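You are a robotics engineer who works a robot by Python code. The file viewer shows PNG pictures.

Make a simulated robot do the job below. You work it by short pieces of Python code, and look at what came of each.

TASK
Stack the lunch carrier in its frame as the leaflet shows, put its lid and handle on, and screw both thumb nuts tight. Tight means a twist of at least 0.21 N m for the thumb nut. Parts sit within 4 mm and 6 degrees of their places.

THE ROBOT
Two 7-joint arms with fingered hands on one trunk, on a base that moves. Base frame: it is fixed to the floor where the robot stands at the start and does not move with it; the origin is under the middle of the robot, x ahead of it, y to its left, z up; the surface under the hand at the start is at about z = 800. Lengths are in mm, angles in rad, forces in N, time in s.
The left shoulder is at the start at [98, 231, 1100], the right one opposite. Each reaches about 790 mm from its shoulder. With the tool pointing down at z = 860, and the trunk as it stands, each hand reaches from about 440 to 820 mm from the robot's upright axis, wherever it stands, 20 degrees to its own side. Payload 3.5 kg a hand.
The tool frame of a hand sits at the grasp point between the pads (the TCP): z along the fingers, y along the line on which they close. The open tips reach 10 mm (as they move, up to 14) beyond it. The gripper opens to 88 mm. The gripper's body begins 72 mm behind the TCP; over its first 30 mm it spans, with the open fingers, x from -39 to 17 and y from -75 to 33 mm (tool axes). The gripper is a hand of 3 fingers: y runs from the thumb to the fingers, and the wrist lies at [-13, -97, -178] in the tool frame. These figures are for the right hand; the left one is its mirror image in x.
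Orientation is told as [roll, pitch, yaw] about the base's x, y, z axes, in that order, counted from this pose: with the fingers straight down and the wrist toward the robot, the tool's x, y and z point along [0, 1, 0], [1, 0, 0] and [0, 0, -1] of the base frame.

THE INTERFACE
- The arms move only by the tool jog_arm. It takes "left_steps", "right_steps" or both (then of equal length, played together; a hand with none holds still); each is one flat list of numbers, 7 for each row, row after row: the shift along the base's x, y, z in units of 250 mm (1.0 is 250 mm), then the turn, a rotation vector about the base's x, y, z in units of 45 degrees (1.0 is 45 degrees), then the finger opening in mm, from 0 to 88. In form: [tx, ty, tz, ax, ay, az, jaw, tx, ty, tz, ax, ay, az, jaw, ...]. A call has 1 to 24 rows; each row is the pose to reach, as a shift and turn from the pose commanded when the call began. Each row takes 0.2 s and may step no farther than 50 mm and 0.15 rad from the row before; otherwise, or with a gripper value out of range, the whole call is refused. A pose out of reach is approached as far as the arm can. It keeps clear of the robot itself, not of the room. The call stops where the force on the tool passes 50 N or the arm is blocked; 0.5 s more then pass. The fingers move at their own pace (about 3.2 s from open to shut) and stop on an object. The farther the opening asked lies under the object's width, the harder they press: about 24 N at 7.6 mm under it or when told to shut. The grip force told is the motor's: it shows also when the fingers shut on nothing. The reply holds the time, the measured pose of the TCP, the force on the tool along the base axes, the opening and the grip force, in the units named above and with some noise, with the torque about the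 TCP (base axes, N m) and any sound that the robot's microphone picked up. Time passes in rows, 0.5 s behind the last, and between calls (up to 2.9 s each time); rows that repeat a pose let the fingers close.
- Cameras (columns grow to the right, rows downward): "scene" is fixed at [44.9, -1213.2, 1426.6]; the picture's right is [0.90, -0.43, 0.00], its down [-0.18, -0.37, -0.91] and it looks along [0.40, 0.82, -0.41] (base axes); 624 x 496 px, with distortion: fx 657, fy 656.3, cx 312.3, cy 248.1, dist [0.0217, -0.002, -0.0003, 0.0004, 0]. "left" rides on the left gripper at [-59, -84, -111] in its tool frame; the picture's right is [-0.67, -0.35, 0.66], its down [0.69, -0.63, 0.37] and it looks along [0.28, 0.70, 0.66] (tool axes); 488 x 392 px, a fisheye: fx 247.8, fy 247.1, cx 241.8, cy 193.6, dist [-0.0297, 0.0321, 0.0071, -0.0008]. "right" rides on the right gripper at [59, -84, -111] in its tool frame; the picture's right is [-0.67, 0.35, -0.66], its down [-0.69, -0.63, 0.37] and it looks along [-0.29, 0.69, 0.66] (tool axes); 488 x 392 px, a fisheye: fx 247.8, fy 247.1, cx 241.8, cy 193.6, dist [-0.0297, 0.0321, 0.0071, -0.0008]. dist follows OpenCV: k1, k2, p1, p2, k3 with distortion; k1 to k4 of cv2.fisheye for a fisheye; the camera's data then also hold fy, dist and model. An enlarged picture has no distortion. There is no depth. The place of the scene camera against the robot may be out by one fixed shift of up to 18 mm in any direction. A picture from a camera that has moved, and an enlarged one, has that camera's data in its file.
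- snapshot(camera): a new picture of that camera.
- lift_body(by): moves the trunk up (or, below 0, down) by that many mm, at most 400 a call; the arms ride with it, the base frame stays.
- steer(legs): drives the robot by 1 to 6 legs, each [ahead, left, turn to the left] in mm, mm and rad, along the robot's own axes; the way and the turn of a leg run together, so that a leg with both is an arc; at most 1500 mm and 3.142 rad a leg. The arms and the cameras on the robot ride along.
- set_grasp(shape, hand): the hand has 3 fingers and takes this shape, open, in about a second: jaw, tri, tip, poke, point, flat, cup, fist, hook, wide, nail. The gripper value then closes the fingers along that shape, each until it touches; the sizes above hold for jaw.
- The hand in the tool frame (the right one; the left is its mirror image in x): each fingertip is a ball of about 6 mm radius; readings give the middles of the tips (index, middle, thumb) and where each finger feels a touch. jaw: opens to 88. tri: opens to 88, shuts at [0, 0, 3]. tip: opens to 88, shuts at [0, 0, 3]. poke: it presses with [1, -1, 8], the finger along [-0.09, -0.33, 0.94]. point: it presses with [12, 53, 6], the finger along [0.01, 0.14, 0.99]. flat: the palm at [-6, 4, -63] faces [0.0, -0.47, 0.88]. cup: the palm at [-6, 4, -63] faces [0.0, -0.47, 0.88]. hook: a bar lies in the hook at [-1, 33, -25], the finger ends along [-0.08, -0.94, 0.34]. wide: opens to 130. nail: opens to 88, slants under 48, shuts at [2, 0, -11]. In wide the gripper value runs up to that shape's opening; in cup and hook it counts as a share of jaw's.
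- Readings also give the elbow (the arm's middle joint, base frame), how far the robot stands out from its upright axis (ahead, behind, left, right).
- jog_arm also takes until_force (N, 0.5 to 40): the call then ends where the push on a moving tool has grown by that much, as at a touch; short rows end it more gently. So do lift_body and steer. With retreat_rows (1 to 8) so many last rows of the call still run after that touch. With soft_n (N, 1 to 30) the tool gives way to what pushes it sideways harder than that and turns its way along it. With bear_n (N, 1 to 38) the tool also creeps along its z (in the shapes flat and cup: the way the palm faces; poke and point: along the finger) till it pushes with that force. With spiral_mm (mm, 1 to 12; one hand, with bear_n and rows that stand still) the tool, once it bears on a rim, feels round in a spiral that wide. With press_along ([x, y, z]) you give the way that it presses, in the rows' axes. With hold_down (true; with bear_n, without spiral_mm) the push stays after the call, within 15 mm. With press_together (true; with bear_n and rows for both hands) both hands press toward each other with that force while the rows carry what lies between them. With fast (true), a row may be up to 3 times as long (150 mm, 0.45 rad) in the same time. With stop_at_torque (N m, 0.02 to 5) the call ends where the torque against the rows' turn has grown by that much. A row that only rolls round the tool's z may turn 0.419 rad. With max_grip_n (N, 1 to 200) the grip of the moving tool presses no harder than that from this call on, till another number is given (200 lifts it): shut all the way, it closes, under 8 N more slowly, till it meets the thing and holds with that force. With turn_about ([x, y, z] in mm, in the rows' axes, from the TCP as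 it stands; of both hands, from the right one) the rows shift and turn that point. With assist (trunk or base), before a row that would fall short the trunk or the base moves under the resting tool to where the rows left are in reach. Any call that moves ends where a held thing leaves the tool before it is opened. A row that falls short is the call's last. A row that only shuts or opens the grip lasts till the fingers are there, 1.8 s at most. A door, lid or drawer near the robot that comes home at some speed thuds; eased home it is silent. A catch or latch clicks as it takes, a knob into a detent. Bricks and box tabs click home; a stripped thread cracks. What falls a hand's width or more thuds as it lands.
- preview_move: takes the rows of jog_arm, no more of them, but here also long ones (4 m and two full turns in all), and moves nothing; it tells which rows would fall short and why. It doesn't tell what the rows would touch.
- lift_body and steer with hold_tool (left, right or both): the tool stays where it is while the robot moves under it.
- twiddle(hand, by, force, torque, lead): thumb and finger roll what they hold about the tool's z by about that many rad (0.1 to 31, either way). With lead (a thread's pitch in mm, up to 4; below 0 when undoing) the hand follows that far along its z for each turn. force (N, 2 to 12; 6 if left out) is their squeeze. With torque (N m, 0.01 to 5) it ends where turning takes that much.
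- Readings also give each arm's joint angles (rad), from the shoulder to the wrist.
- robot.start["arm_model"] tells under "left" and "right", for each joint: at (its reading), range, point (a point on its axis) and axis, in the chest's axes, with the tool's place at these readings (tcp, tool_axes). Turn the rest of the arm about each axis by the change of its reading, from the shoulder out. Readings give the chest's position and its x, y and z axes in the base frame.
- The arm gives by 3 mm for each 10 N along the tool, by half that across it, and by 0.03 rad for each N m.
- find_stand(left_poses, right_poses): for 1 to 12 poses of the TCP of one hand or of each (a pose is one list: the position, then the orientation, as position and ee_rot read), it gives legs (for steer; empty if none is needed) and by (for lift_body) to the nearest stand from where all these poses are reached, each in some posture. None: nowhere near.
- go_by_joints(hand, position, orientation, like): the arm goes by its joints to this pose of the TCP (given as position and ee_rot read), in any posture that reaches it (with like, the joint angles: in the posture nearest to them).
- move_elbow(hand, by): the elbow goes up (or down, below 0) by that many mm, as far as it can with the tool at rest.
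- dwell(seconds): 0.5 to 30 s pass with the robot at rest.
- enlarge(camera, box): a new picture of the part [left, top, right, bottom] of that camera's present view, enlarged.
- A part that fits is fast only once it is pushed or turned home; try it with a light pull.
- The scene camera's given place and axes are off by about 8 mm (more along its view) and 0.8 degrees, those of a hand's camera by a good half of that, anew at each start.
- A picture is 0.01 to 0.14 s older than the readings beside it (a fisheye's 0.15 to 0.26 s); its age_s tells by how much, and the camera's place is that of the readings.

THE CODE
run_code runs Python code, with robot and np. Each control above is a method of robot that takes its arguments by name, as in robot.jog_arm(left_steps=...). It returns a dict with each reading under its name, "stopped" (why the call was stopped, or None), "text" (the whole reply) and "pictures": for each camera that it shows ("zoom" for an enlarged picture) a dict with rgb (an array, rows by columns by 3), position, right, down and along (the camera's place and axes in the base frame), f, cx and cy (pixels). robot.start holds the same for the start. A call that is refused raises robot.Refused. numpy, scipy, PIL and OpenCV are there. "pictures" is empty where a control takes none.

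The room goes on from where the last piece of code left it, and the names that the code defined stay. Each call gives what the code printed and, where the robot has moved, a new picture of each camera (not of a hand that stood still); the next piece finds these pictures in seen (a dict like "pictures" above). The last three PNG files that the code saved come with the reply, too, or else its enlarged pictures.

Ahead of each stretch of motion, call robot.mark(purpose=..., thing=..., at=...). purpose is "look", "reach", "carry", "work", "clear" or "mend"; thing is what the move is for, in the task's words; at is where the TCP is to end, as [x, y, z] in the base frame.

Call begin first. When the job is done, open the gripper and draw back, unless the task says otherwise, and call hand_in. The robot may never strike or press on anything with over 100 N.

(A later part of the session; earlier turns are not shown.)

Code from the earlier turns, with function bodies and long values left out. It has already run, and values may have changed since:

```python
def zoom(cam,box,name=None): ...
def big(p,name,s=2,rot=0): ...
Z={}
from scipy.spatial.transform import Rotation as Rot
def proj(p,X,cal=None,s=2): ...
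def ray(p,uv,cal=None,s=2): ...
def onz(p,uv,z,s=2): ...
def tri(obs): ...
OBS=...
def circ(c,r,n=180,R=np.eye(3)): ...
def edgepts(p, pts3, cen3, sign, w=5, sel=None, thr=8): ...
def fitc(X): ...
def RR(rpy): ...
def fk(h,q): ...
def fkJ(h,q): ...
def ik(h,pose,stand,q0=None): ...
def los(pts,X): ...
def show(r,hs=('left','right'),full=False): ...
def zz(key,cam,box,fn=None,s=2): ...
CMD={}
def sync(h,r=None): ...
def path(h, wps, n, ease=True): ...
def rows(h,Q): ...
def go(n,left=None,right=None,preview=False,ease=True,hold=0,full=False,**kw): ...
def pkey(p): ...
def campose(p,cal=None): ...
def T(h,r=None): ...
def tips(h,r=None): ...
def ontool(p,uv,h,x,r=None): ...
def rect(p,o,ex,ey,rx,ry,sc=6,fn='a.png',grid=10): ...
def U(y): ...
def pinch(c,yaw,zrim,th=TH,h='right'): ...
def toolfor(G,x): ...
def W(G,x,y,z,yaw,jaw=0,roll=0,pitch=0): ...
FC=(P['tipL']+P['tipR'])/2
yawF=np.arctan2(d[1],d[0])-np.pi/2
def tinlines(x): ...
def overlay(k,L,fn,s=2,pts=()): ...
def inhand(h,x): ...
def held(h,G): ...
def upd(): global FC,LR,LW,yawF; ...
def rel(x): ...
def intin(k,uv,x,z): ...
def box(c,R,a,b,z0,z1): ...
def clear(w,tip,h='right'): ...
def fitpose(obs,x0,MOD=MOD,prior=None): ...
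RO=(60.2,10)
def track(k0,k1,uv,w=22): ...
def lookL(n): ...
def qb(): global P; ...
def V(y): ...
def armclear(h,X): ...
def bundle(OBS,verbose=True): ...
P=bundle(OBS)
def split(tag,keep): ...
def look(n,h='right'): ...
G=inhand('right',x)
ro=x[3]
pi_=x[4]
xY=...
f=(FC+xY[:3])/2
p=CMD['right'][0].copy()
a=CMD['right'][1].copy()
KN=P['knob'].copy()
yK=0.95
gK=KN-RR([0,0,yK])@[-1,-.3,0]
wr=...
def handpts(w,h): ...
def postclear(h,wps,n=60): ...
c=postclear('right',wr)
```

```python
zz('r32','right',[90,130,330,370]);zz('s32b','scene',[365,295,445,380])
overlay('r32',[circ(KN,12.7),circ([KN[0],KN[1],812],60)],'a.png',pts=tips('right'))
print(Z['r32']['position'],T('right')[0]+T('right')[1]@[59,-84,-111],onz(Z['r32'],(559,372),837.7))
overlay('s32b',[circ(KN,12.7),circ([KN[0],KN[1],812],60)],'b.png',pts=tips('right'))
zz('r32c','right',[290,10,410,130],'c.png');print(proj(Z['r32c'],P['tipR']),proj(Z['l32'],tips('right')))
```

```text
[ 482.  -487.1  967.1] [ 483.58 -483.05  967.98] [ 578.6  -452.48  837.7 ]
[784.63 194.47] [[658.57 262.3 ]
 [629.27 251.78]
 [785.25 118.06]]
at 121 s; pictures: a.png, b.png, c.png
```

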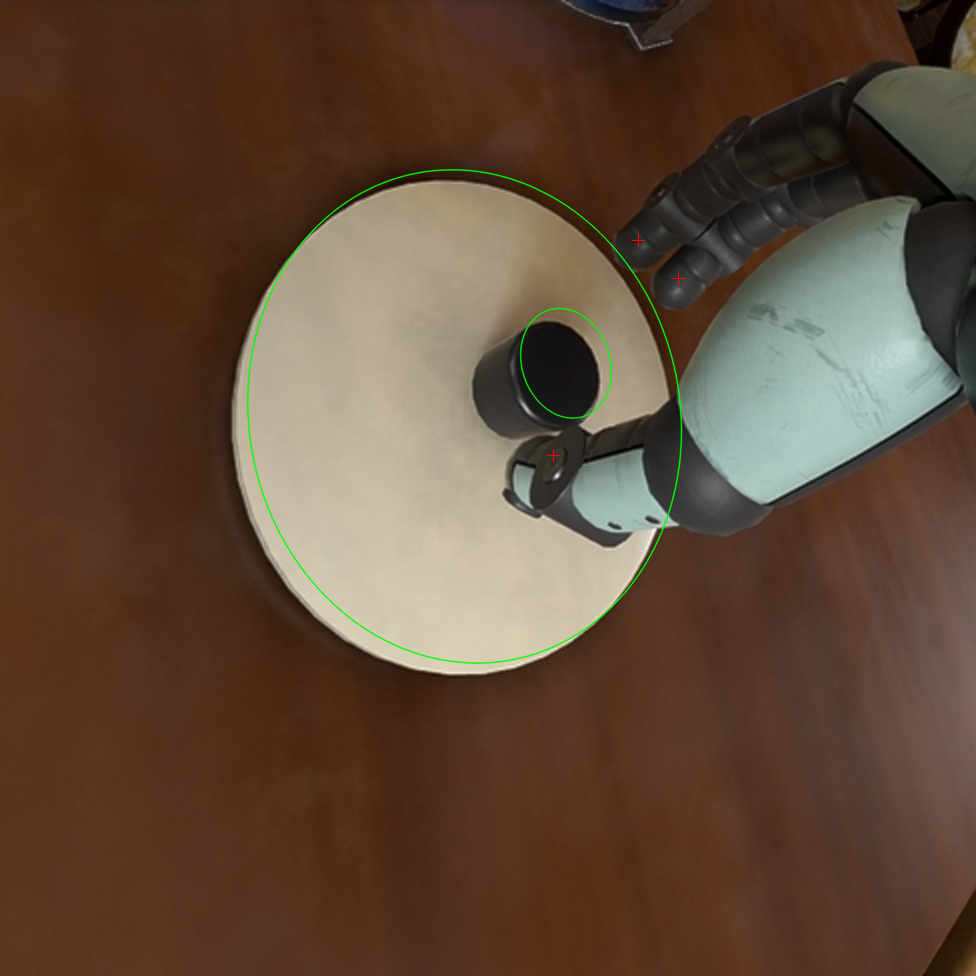

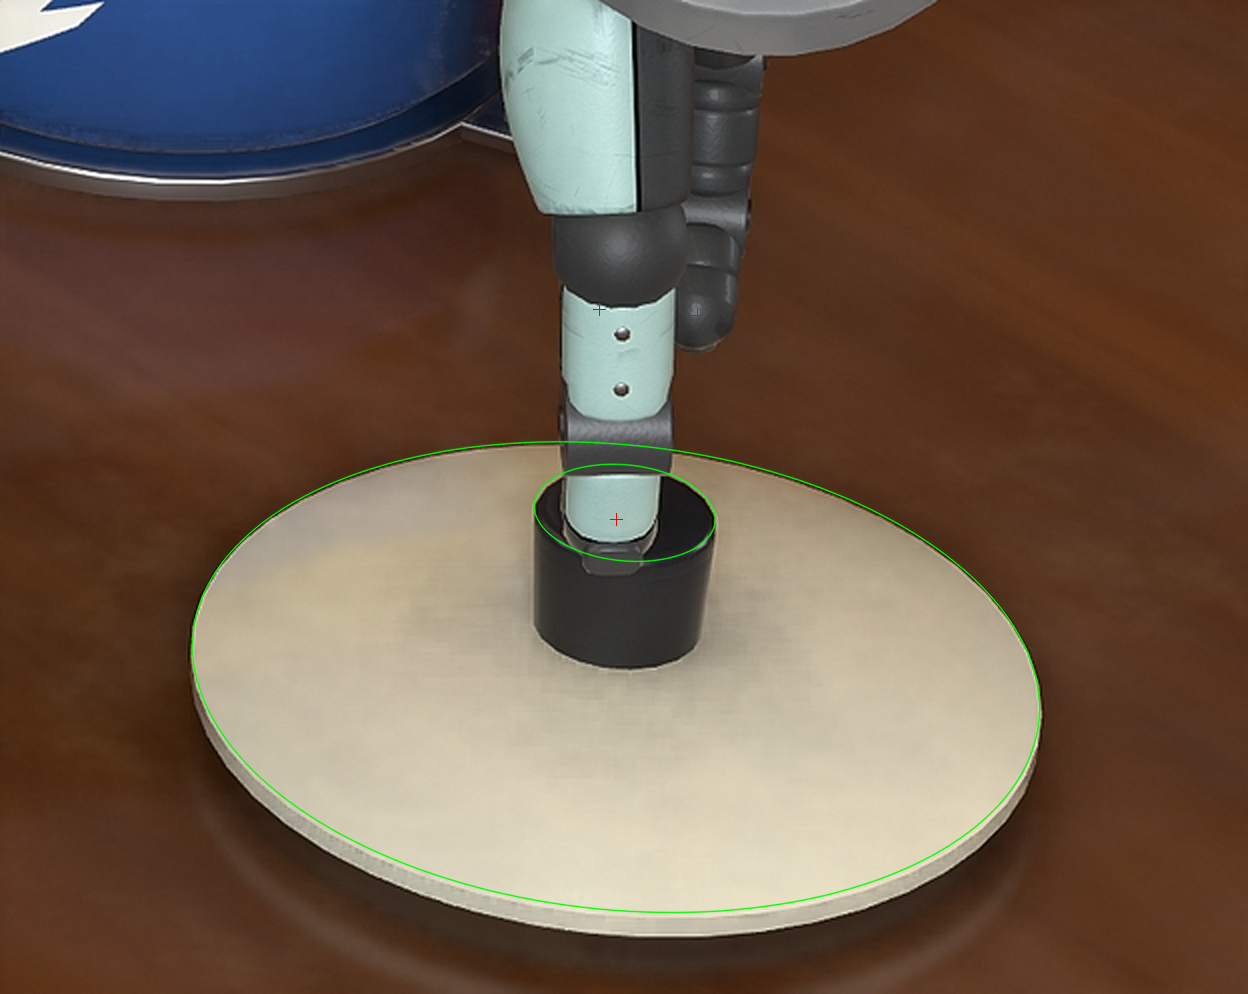

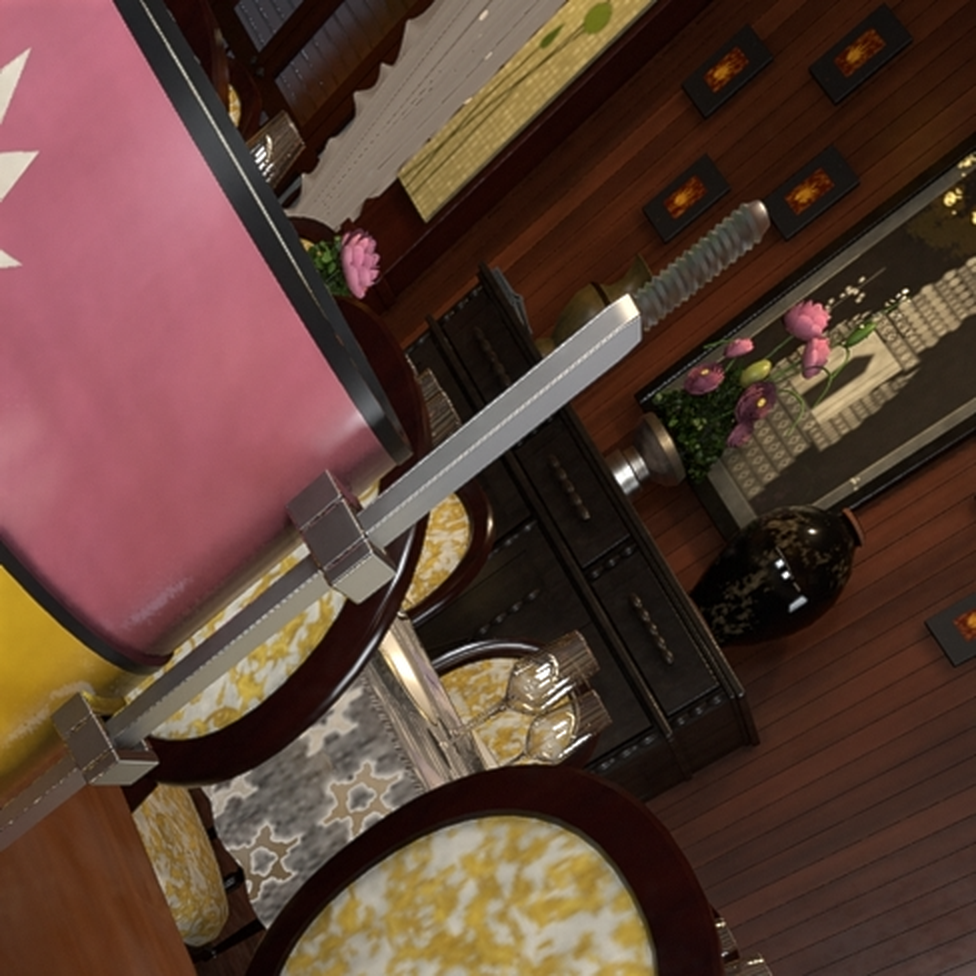

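```python
g=gK-1.0*U(yK)
r=go(5,right=[[*g,0,0,yK,42]])
r=go(1,right=[[*g,0,0,yK,0]],hold=1,max_grip_n=12)
G=inhand('right',np.r_[KN[:2],812,0,0,yK])
robot.mark(purpose='carry',thing='lid',at=[629,-240,990])
r=go(6,right=[[g[0],g[1],g[2]+45,0,0,yK,0]],hold=2)
zz('r33','right',[70,100,340,370]);zz('l33','left',[330,10,430,110]);zz('s33','scene',[355,275,455,360])
def lidlines(x):
    R=Rot.from_euler('xyz',x[3:]).as_matrix();return [circ(x[:3]+R@[0,0,z],rr,90,R) for z,rr in((0,60.1),(25.5,12))]
x=held('right',G)
for k,fn in(('r33','a.png'),('l33','b.png'),('s33','c.png')):overlay(k,lidlines(x),fn)
```

```text
t 122.6 stopped: None
right [580.2, -452.2, 830.8] [0.002, -0.001, 0.948] F [0.4, 0.3, 0.1] T [0.0, 0.01, 0.0] gap 42.8 grip 0.1 tips [[5.0, 26.7, 3.4], [-8.8, 27.3, 2.8], [0.1, -27.7, 2.2]] elbow [332.3, -677.9, 1166.8] q [1.707, 2.37, -2.135, 2.375, 1.883, -0.449, -0.384]
right joints allow a turn about the tool's z of : [0.0, -4.014]
t 124.6 stopped: None
right [580.3, -452.1, 830.9] [0.002, -0.003, 0.946] F [0.1, 0.3, -0.1] T [0.0, -0.02, 0.0] gap 17.6 grip 12.1 tips [[4.7, 14.3, 3.3], [-10.1, 13.8, 3.3], [0.0, -17.5, 2.0]] elbow [332.3, -677.9, 1166.8] q [1.705, 2.37, -2.135, 2.377, 1.883, -0.449, -0.384]
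left_mean force : [-0.08, 0.01, -0.11]
right_mean force : [-0.11, 0.11, 0.09]
right_touch : [[4.2, 10.1, 3.3], [-7.0, 10.3, 2.1], [0.3, -12.5, 2.0]]
right joints allow a turn about the tool's z of : [0.0, -4.014]
t 126.3 stopped: None
right [580.6, -449.9, 875.2] [0.002, -0.001, 0.946] F [-0.3, -0.3, -1.3] T [0.01, 0.02, 0.01] gap 17.3 grip 12.1 tips [[5.0, 12.9, 3.1], [-10.1, 13.3, 2.7], [0.0, -17.5, 2.0]] elbow [308.0, -675.0, 1169.8] q [1.7, 2.464, -1.948, 2.417, 2.047, -0.634, -0.346]
left_mean force : [-0.12, -0.05, 0.13]
right_mean force : [-0.11, 0.09, -0.85]
right_touch : [[4.0, 9.5, 3.0], [-8.2, 10.2, 3.5], [-0.4, -13.0, 1.4]]
right joints allow a turn about the tool's z of : [0.175, -3.84]
at 126 s; pictures: scene, right, a.png, b.png, c.png
```

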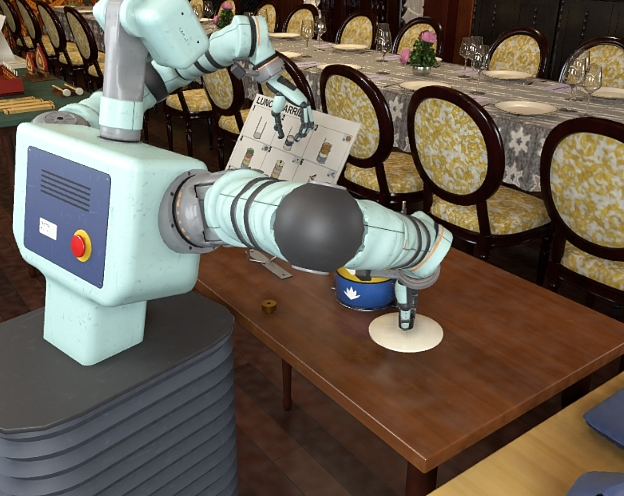

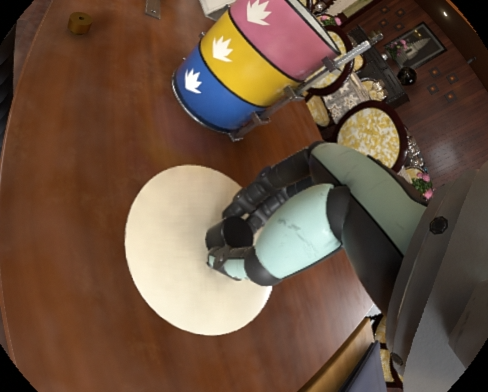

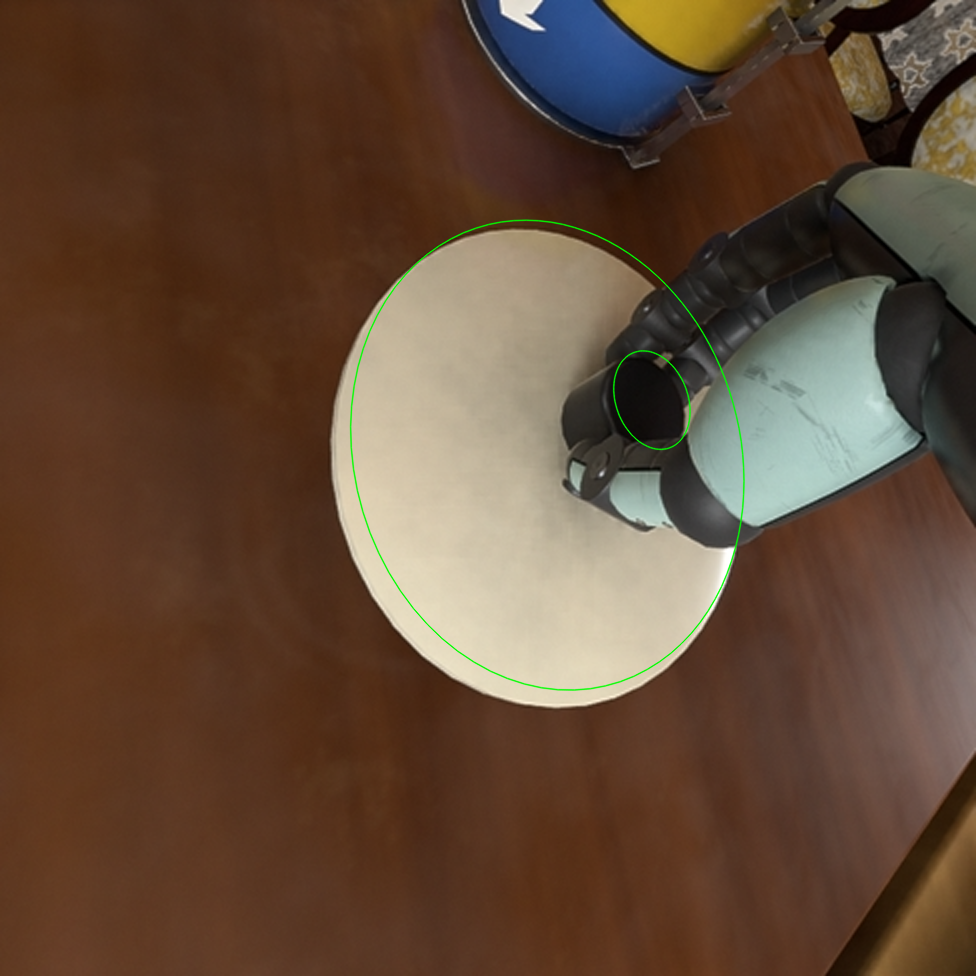

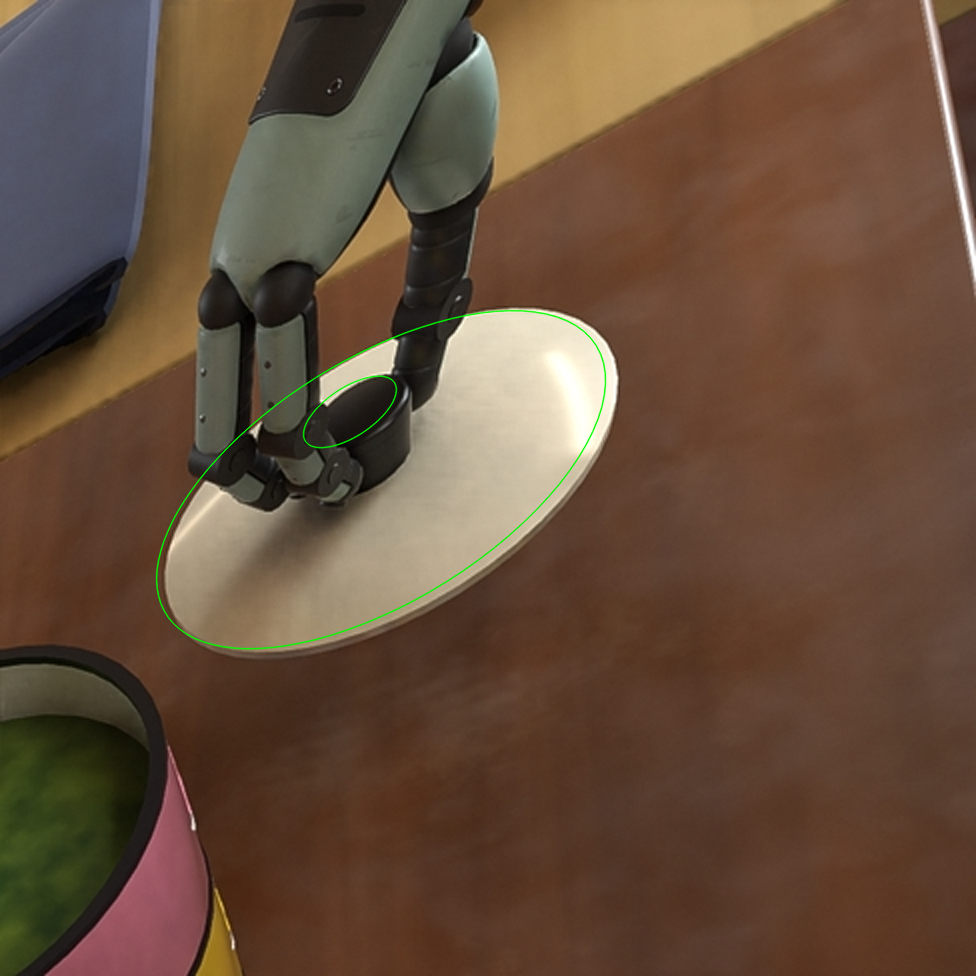

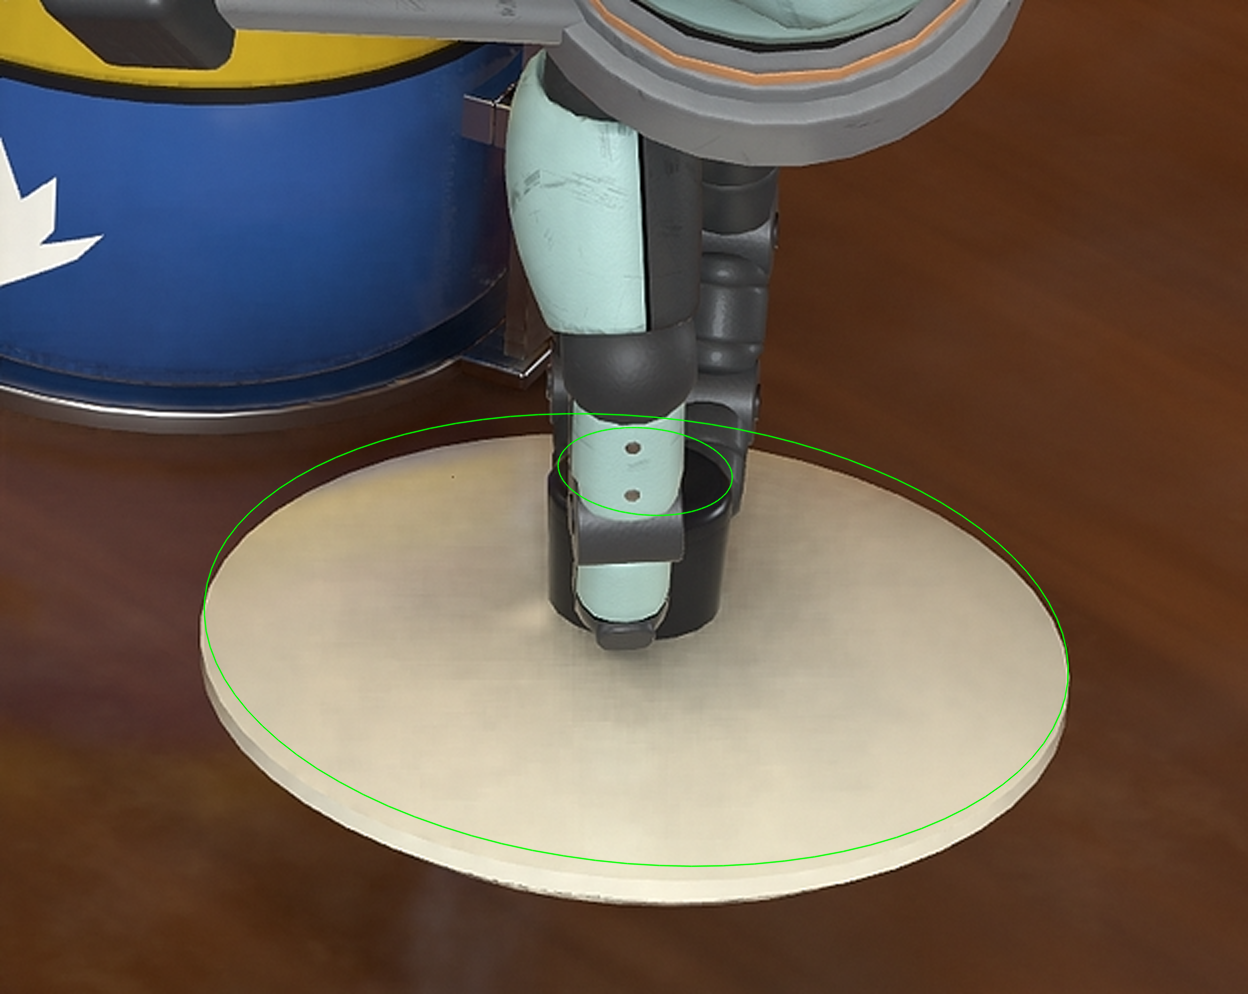

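```python
LO=(60.2,0)
x=fitpose([('r33',LO,u) for u in [(520,229),(335,445),(555,705),(722,590)]]+[('l33',LO,u) for u in [(530,308),(618,380),(165,580),(400,614)]]+[('s33',LO,u) for u in [(201,630),(530,435),(900,495),(1068,700),(700,881)]],x,prior=np.array([10,10,10,.1,.1,.001]))
G=inhand('right',x)
xP=fitpose([('l32','1',(341,741)),('l32','2',(435,699))]+[('l32',RO,u) for u in [(430,331),(128,600),(200,447)]]+[('l32',(56.8,10),u) for u in [(250,690),(470,556)]]+[('s31','3',(897,287)),('s31','4',(846,327)),('s31','e',(437,448))],np.r_[FC[:2],956,0,0,yawF],prior=np.array([10,10,2,.003,.003,1]));rel(xP)
wp=[W(G,585,-440,990,.93),W(G,600,-370,1045,.85),W(G,xP[0],xP[1],1040,.7),W(G,xP[0],xP[1],1030,.7)]
r=go(20,right=wp,hold=1)
def looklid(n):
    zz(f'r{n}','right',[70,100,340,370]);zz(f'l{n}','left',[255,5,395,155]);x=held('right',G)
    for k,fn in((f'r{n}','a.png'),(f'l{n}','b.png')):overlay(k,lidlines(x),fn,pts=[P['tipL'],P['tipR']])
    zz(f's{n}','scene',[315,165,425,265],'c.png')
    return x
x=looklid(34)
```

```text
fit [ 579.35 -452.05  855.45] [-1.94  0.15 54.43] [0.14 0.18 0.24 0.11 0.51 0.6  0.38 0.32 0.3  0.3  0.14 0.47 0.4  0.1  0.1 ]
fit [ 627.78 -239.04  957.07] [ 0.28  0.02 31.95] [1.48 0.03 0.44 0.55 0.63 0.47 0.19 0.54 0.35 0.35 0.17 0.49]
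studs in tin frame [ 0.49 66.91 57.41] [  1.2  -69.26  58.07]
t 130.8 stopped: None
right [629.6, -237.6, 1048.9] [0.039, -0.012, 0.704] F [0.6, -0.2, -0.7] T [-0.03, -0.01, 0.06] gap 17.3 grip 11.7 tips [[4.8, 13.8, 4.7], [-9.8, 14.5, 2.4], [0.0, -17.5, 2.0]] elbow [516.2, -594.8, 1176.9] q [1.606, 1.695, -0.88, 2.32, 2.019, -1.452, 1.278]
right_touch : [[4.6, 10.0, 3.1], [-8.3, 9.7, 3.1], [-0.3, -13.0, 1.6]]
right joints allow a turn about the tool's z of : [1.92, -1.396]
at 131 s; pictures: scene, right, a.png, b.png, c.png
```

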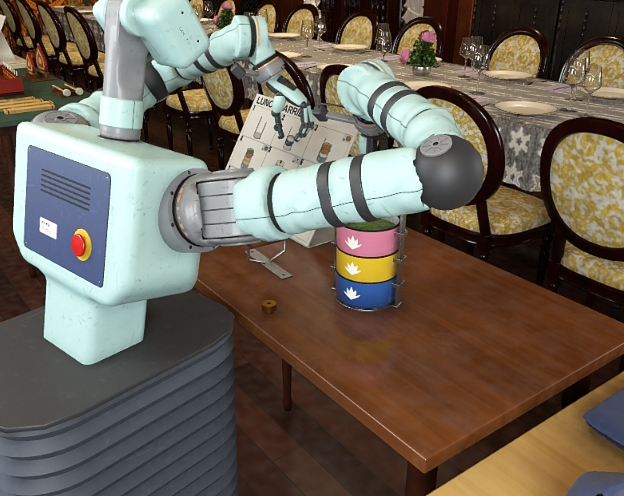

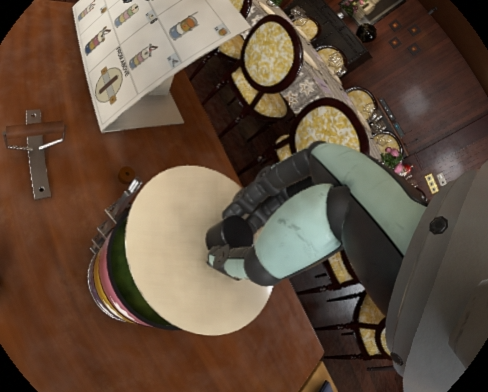

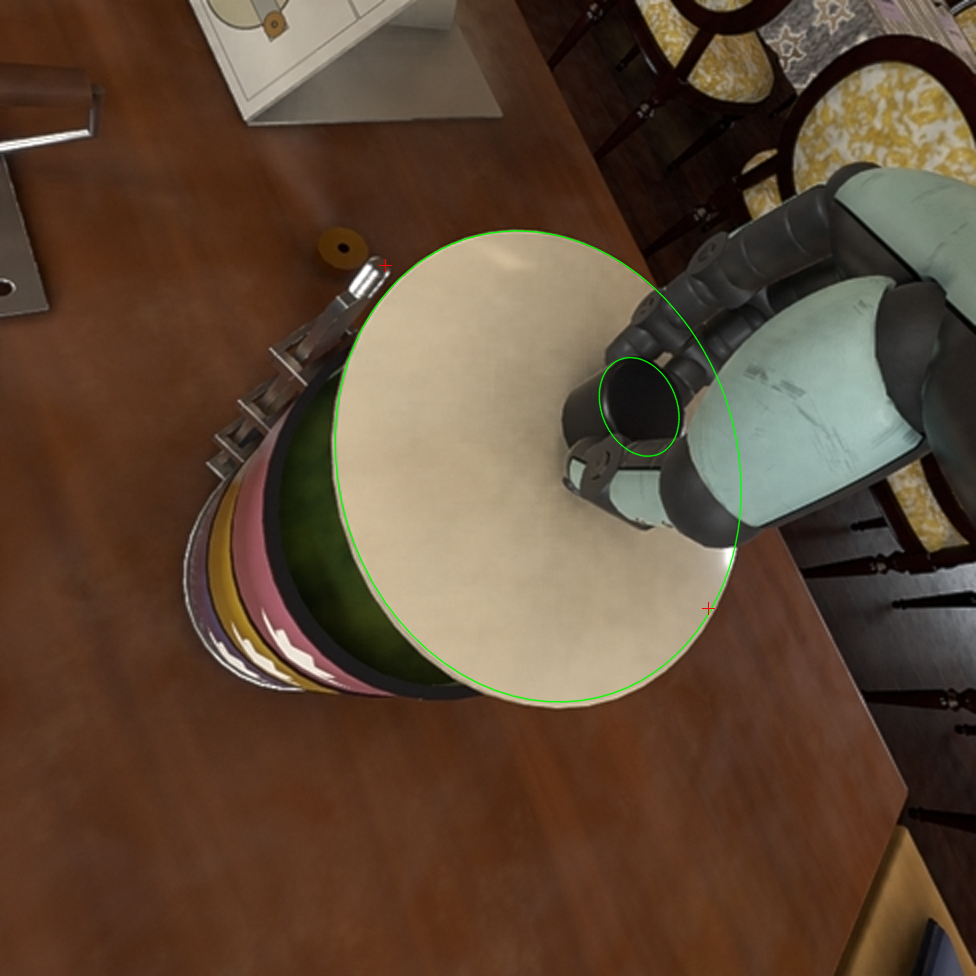

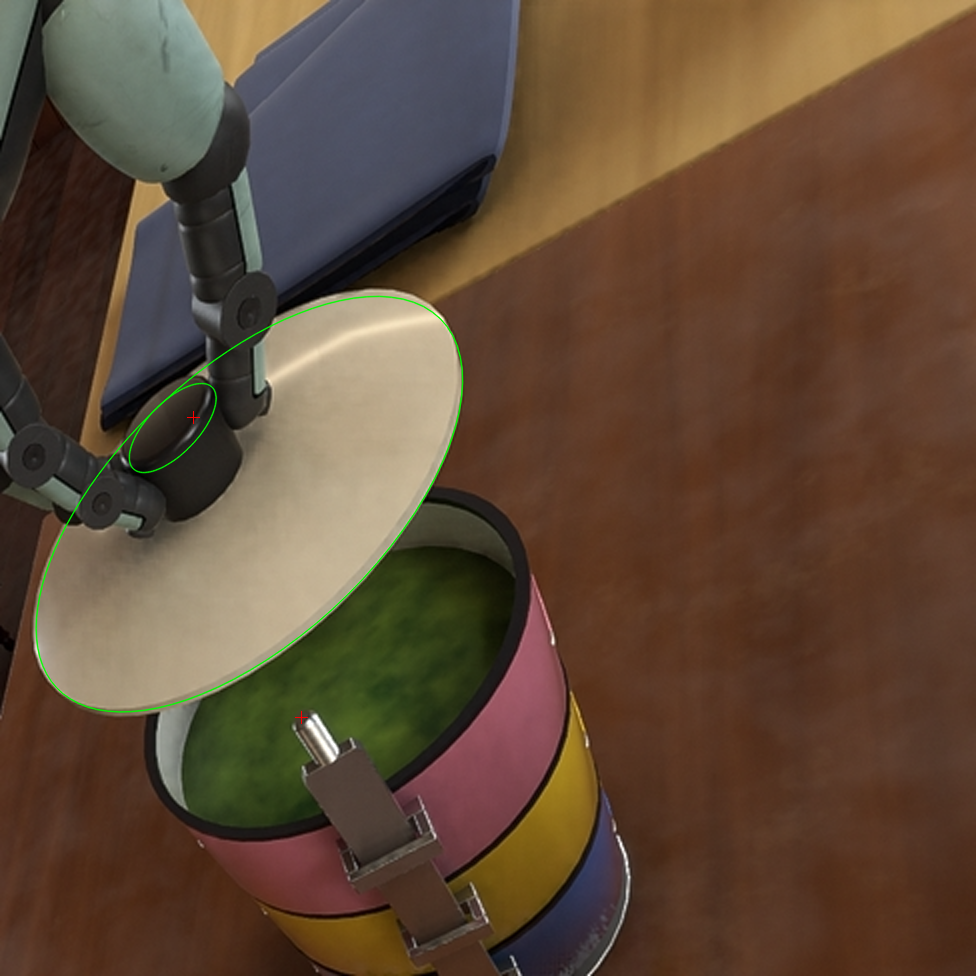

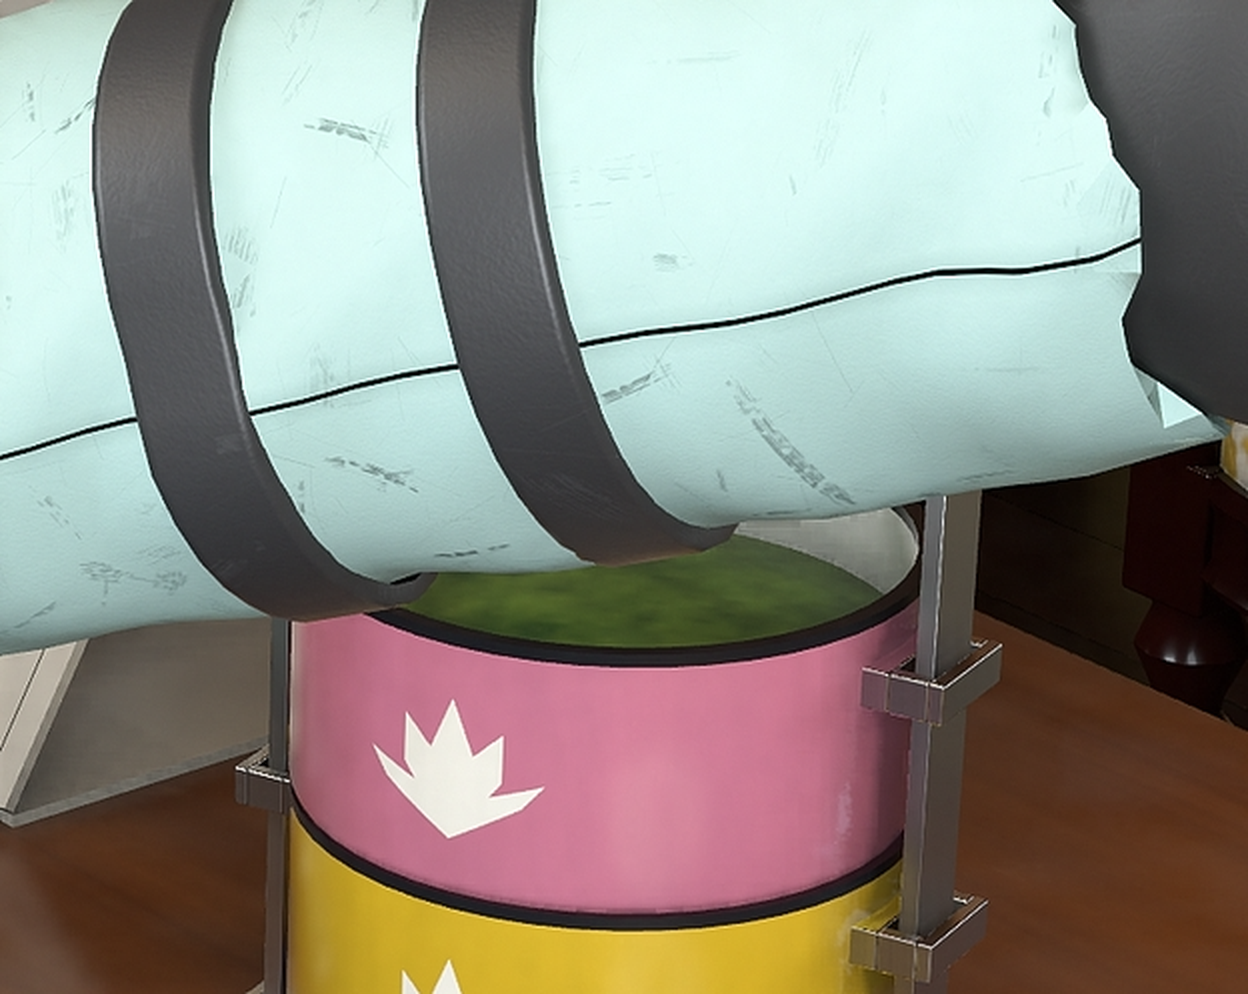

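```python
f=xP[:3]-0.5*V(yawF)
r=go(9,right=[W(G,f[0],f[1],979,.7)],until_force=3,hold=1)
zz('r35','right',[70,100,340,370],'a.png');zz('l35','left',[280,50,390,160],'b.png');zz('s35','scene',[315,180,425,280],'c.png');
```

```text
t 133.4 stopped: None
right [629.1, -238.1, 997.5] [0.038, -0.008, 0.696] F [-0.1, 0.0, -1.4] T [-0.04, -0.04, -0.01] gap 16.3 grip 12.6 tips [[4.8, 13.8, 4.7], [-8.4, 13.2, 4.2], [0.8, -17.2, 3.4]] elbow [515.4, -601.0, 1161.9] q [1.473, 1.702, -0.922, 2.398, 1.812, -1.323, 1.309]
right_touch : [[4.3, 10.3, 3.6], [-6.5, 10.5, 3.1], [1.0, -12.7, 1.8]]
right joints allow a turn about the tool's z of : [1.047, -1.571]
at 133 s; pictures: scene, right, a.png, b.png, c.png
```

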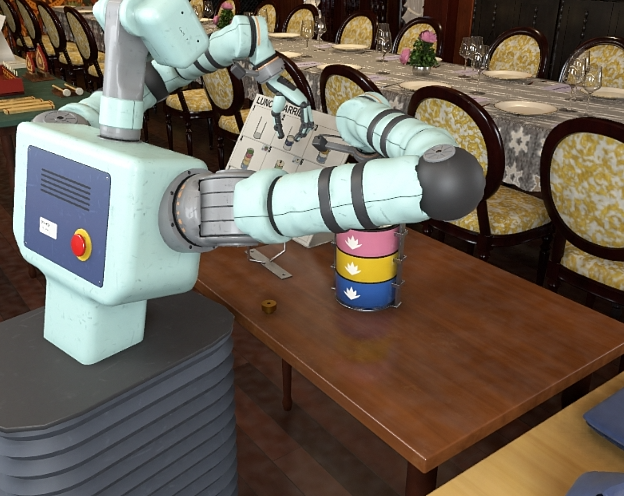

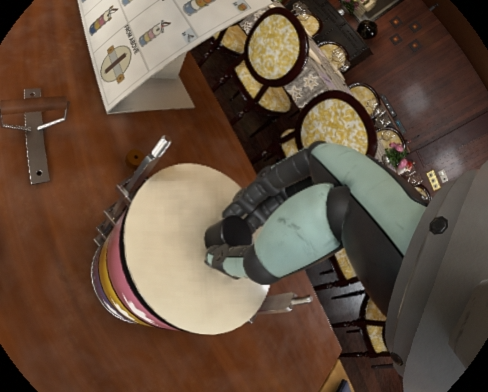

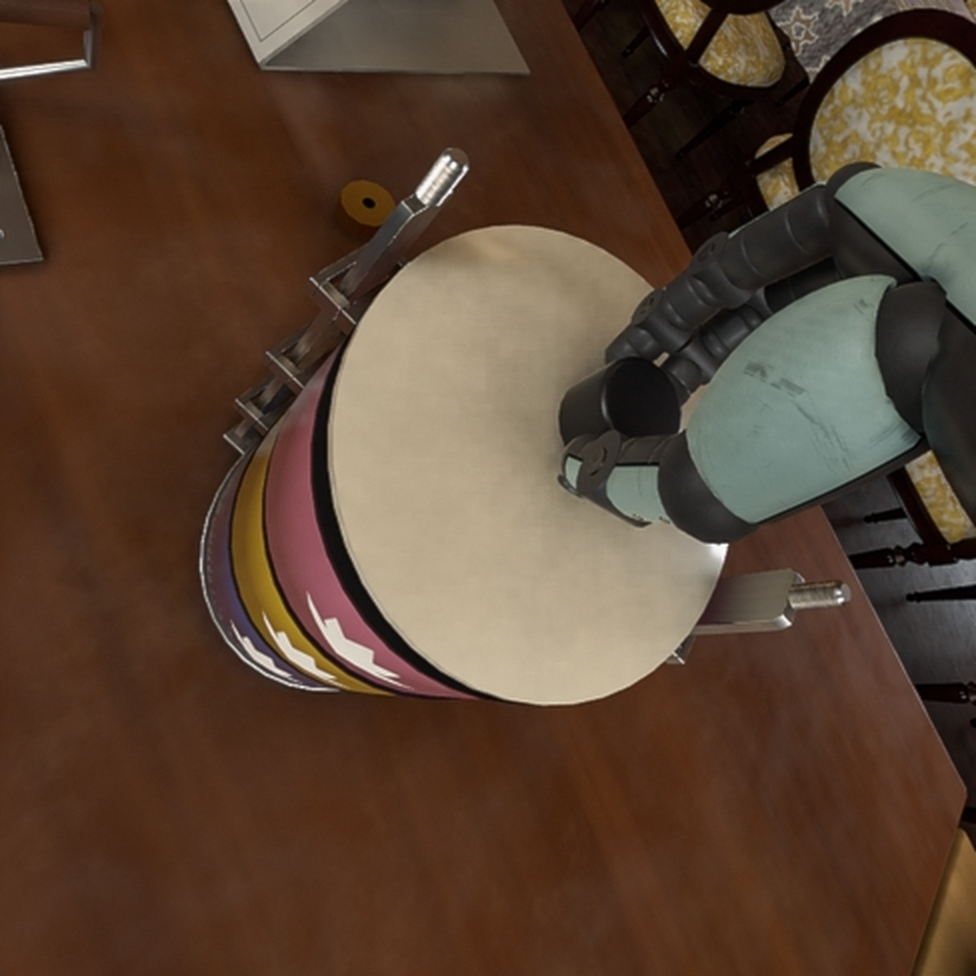

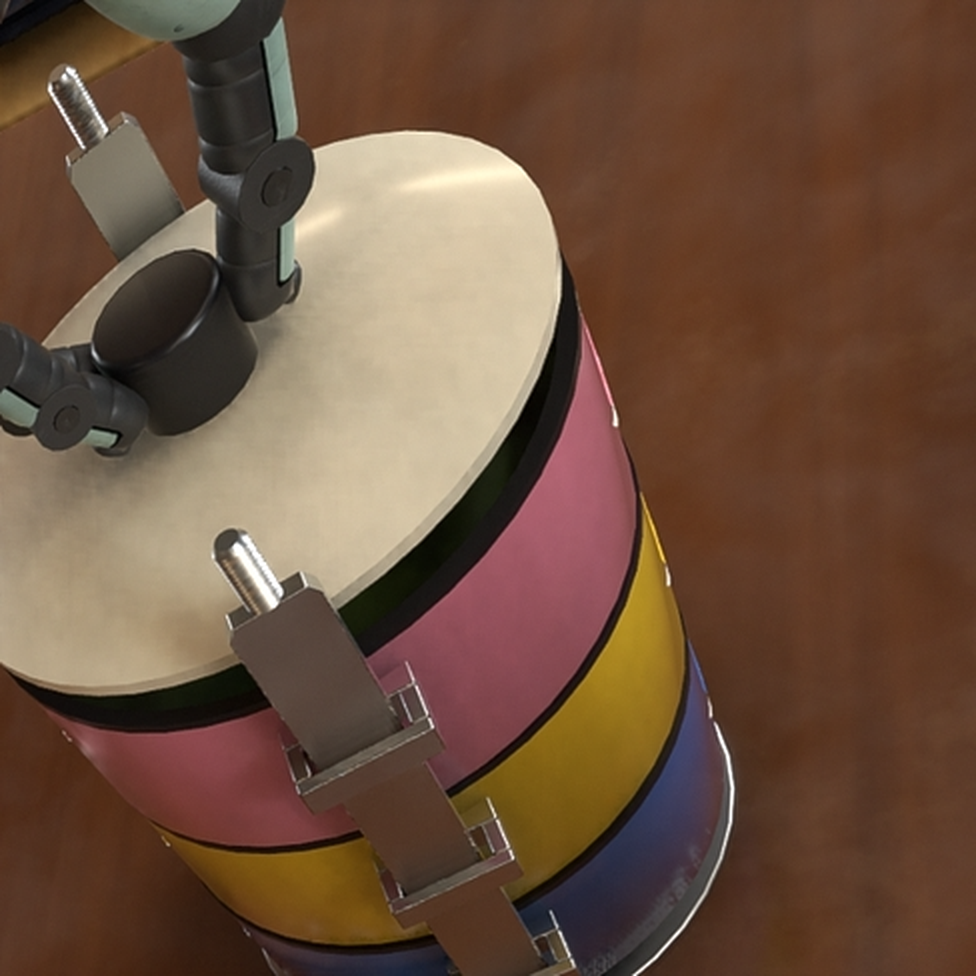

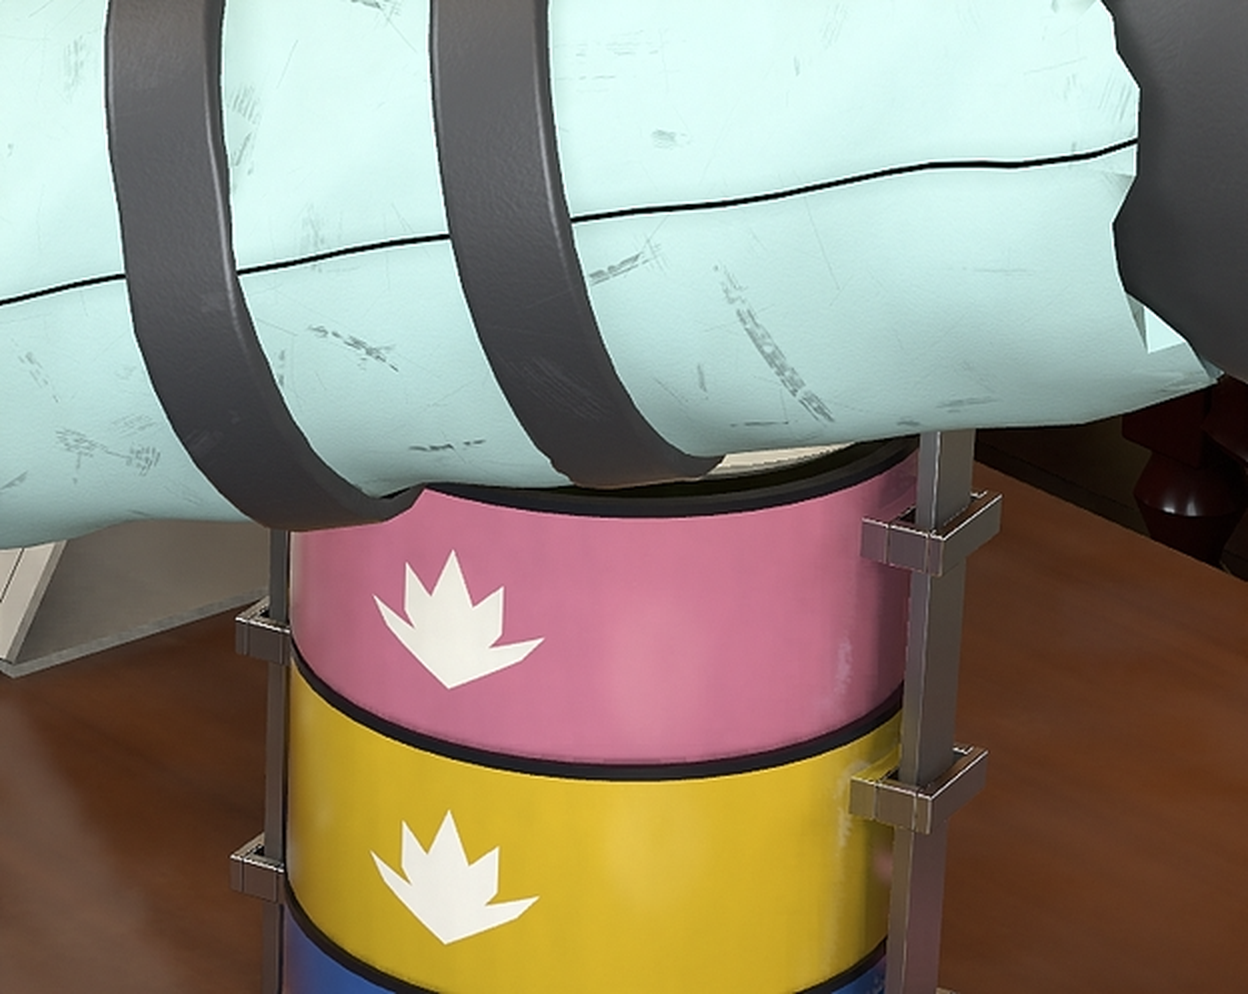

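```python
split('2',[])
OBS['tipL']=[('r35',(456,158)),('l35',(228,541)),('l32',(297,579)),('r34',(379,265))];OBS['tipR']=[('r35',(845,593)),('l35',(60,74)),('l32',(183,258)),('r32c',(762,212)),('s32',(854,90))]
OBS['nut2']+=[('r35',(368,203)),('r34',(343,248))];OBS['leaf']+=[('r35',(529,72)),('r34',(502,115))];OBS['c2']+=[('r35',(43,260)),('r34',(48,308))]
OBS['knob']+=[('l32',(720,235)),('r32',(559,372))]
qb()
x=fitpose([('r35',LO,u) for u in [(520,225),(333,450),(555,703),(715,590)]]+[('l35',LO,u) for u in [(425,130),(549,220),(100,280),(110,686),(400,545)]],held('right',G),prior=np.array([10,10,10,.1,.1,.001]))
RB=(60.2,7.3)
xP=fitpose([('l35','1',(298,789)),('l35','2',(437,726)),('r35','2',(308,280)),('r35','4',(682,664)),('s35','3',(1002,495)),('s35','4',(942,541)),('s35','e',(449,688))]+[('l35',RB,u) for u in [(140,732),(480,562),(578,350)]]+[('r35',RB,u) for u in [(310,465),(380,635)]]+[('s35',RB,u) for u in [(630,517)]],xP,prior=np.array([10,10,2,.003,.003,1]));rel(xP)
print(x[:3]-xP[:3])
```

```text
[ 628.9  -239.39 1014.11] 32.181914614300084 136.0963028952898
fit [ 628.21 -239.06  980.12] [ 2.29  0.61 40.11] [0.15 0.18 0.12 0.25 0.17 0.29 0.09 0.2  0.04 0.04 0.12]
fit [ 628.16 -239.67  956.85] [ 0.3   0.11 32.  ] [0.83 0.56 0.37 0.59 0.12 0.28 0.28 0.04 0.35 0.55 0.07 0.66 0.66 0.04 0.16]
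studs in tin frame [ 0.44 68.19 56.86] [  0.88 -67.9   57.66]
[ 0.05  0.61 23.26]
at 133 s; pictures: none, as the robot has not moved
```

```python
G=inhand('right',x)
robot.mark(purpose='work',thing='lid',at=[629,-239,986])
r=go(6,right=[W(G,xP[0],xP[1],977,.7,roll=.008),W(G,xP[0],xP[1],964,.7,roll=.008)],until_force=8,ease=False)
print(held('right',G))
zz('r36','right',[70,100,340,370],'a.png');zz('l36','left',[280,50,390,160],'b.png');
```

```text
t 135.3 stopped: stopped in row 6 (right hand): the force on the tool changed by as much as was asked; the commanded pose now lies on the row's line, as far along as the tool got
right [628.4, -239.2, 988.2] [0.006, -0.014, 0.696] F [0.0, -0.1, -0.6] T [-0.01, -0.01, 0.0] gap 18.1 grip 11.7 tips [[5.0, 13.0, 3.2], [-8.4, 13.2, 4.2], [2.2, -17.2, 1.6]] elbow [522.3, -600.2, 1158.9] q [1.459, 1.684, -0.932, 2.421, 1.754, -1.344, 1.346]
right_touch : [[4.6, 9.4, 2.2], [-7.4, 10.0, 3.3], [0.8, -14.1, 2.4]]
right joints allow a turn about the tool's z of : [1.047, -1.745]
stopped in row 6 (right hand) : the force on the tool changed by as much as was asked; the commanded pose now lies on the row's line, as far along as the tool got
[ 627.47 -240.44  968.73    0.01   -0.      0.7 ]
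at 135 s; pictures: scene, right, a.png, b.png
```

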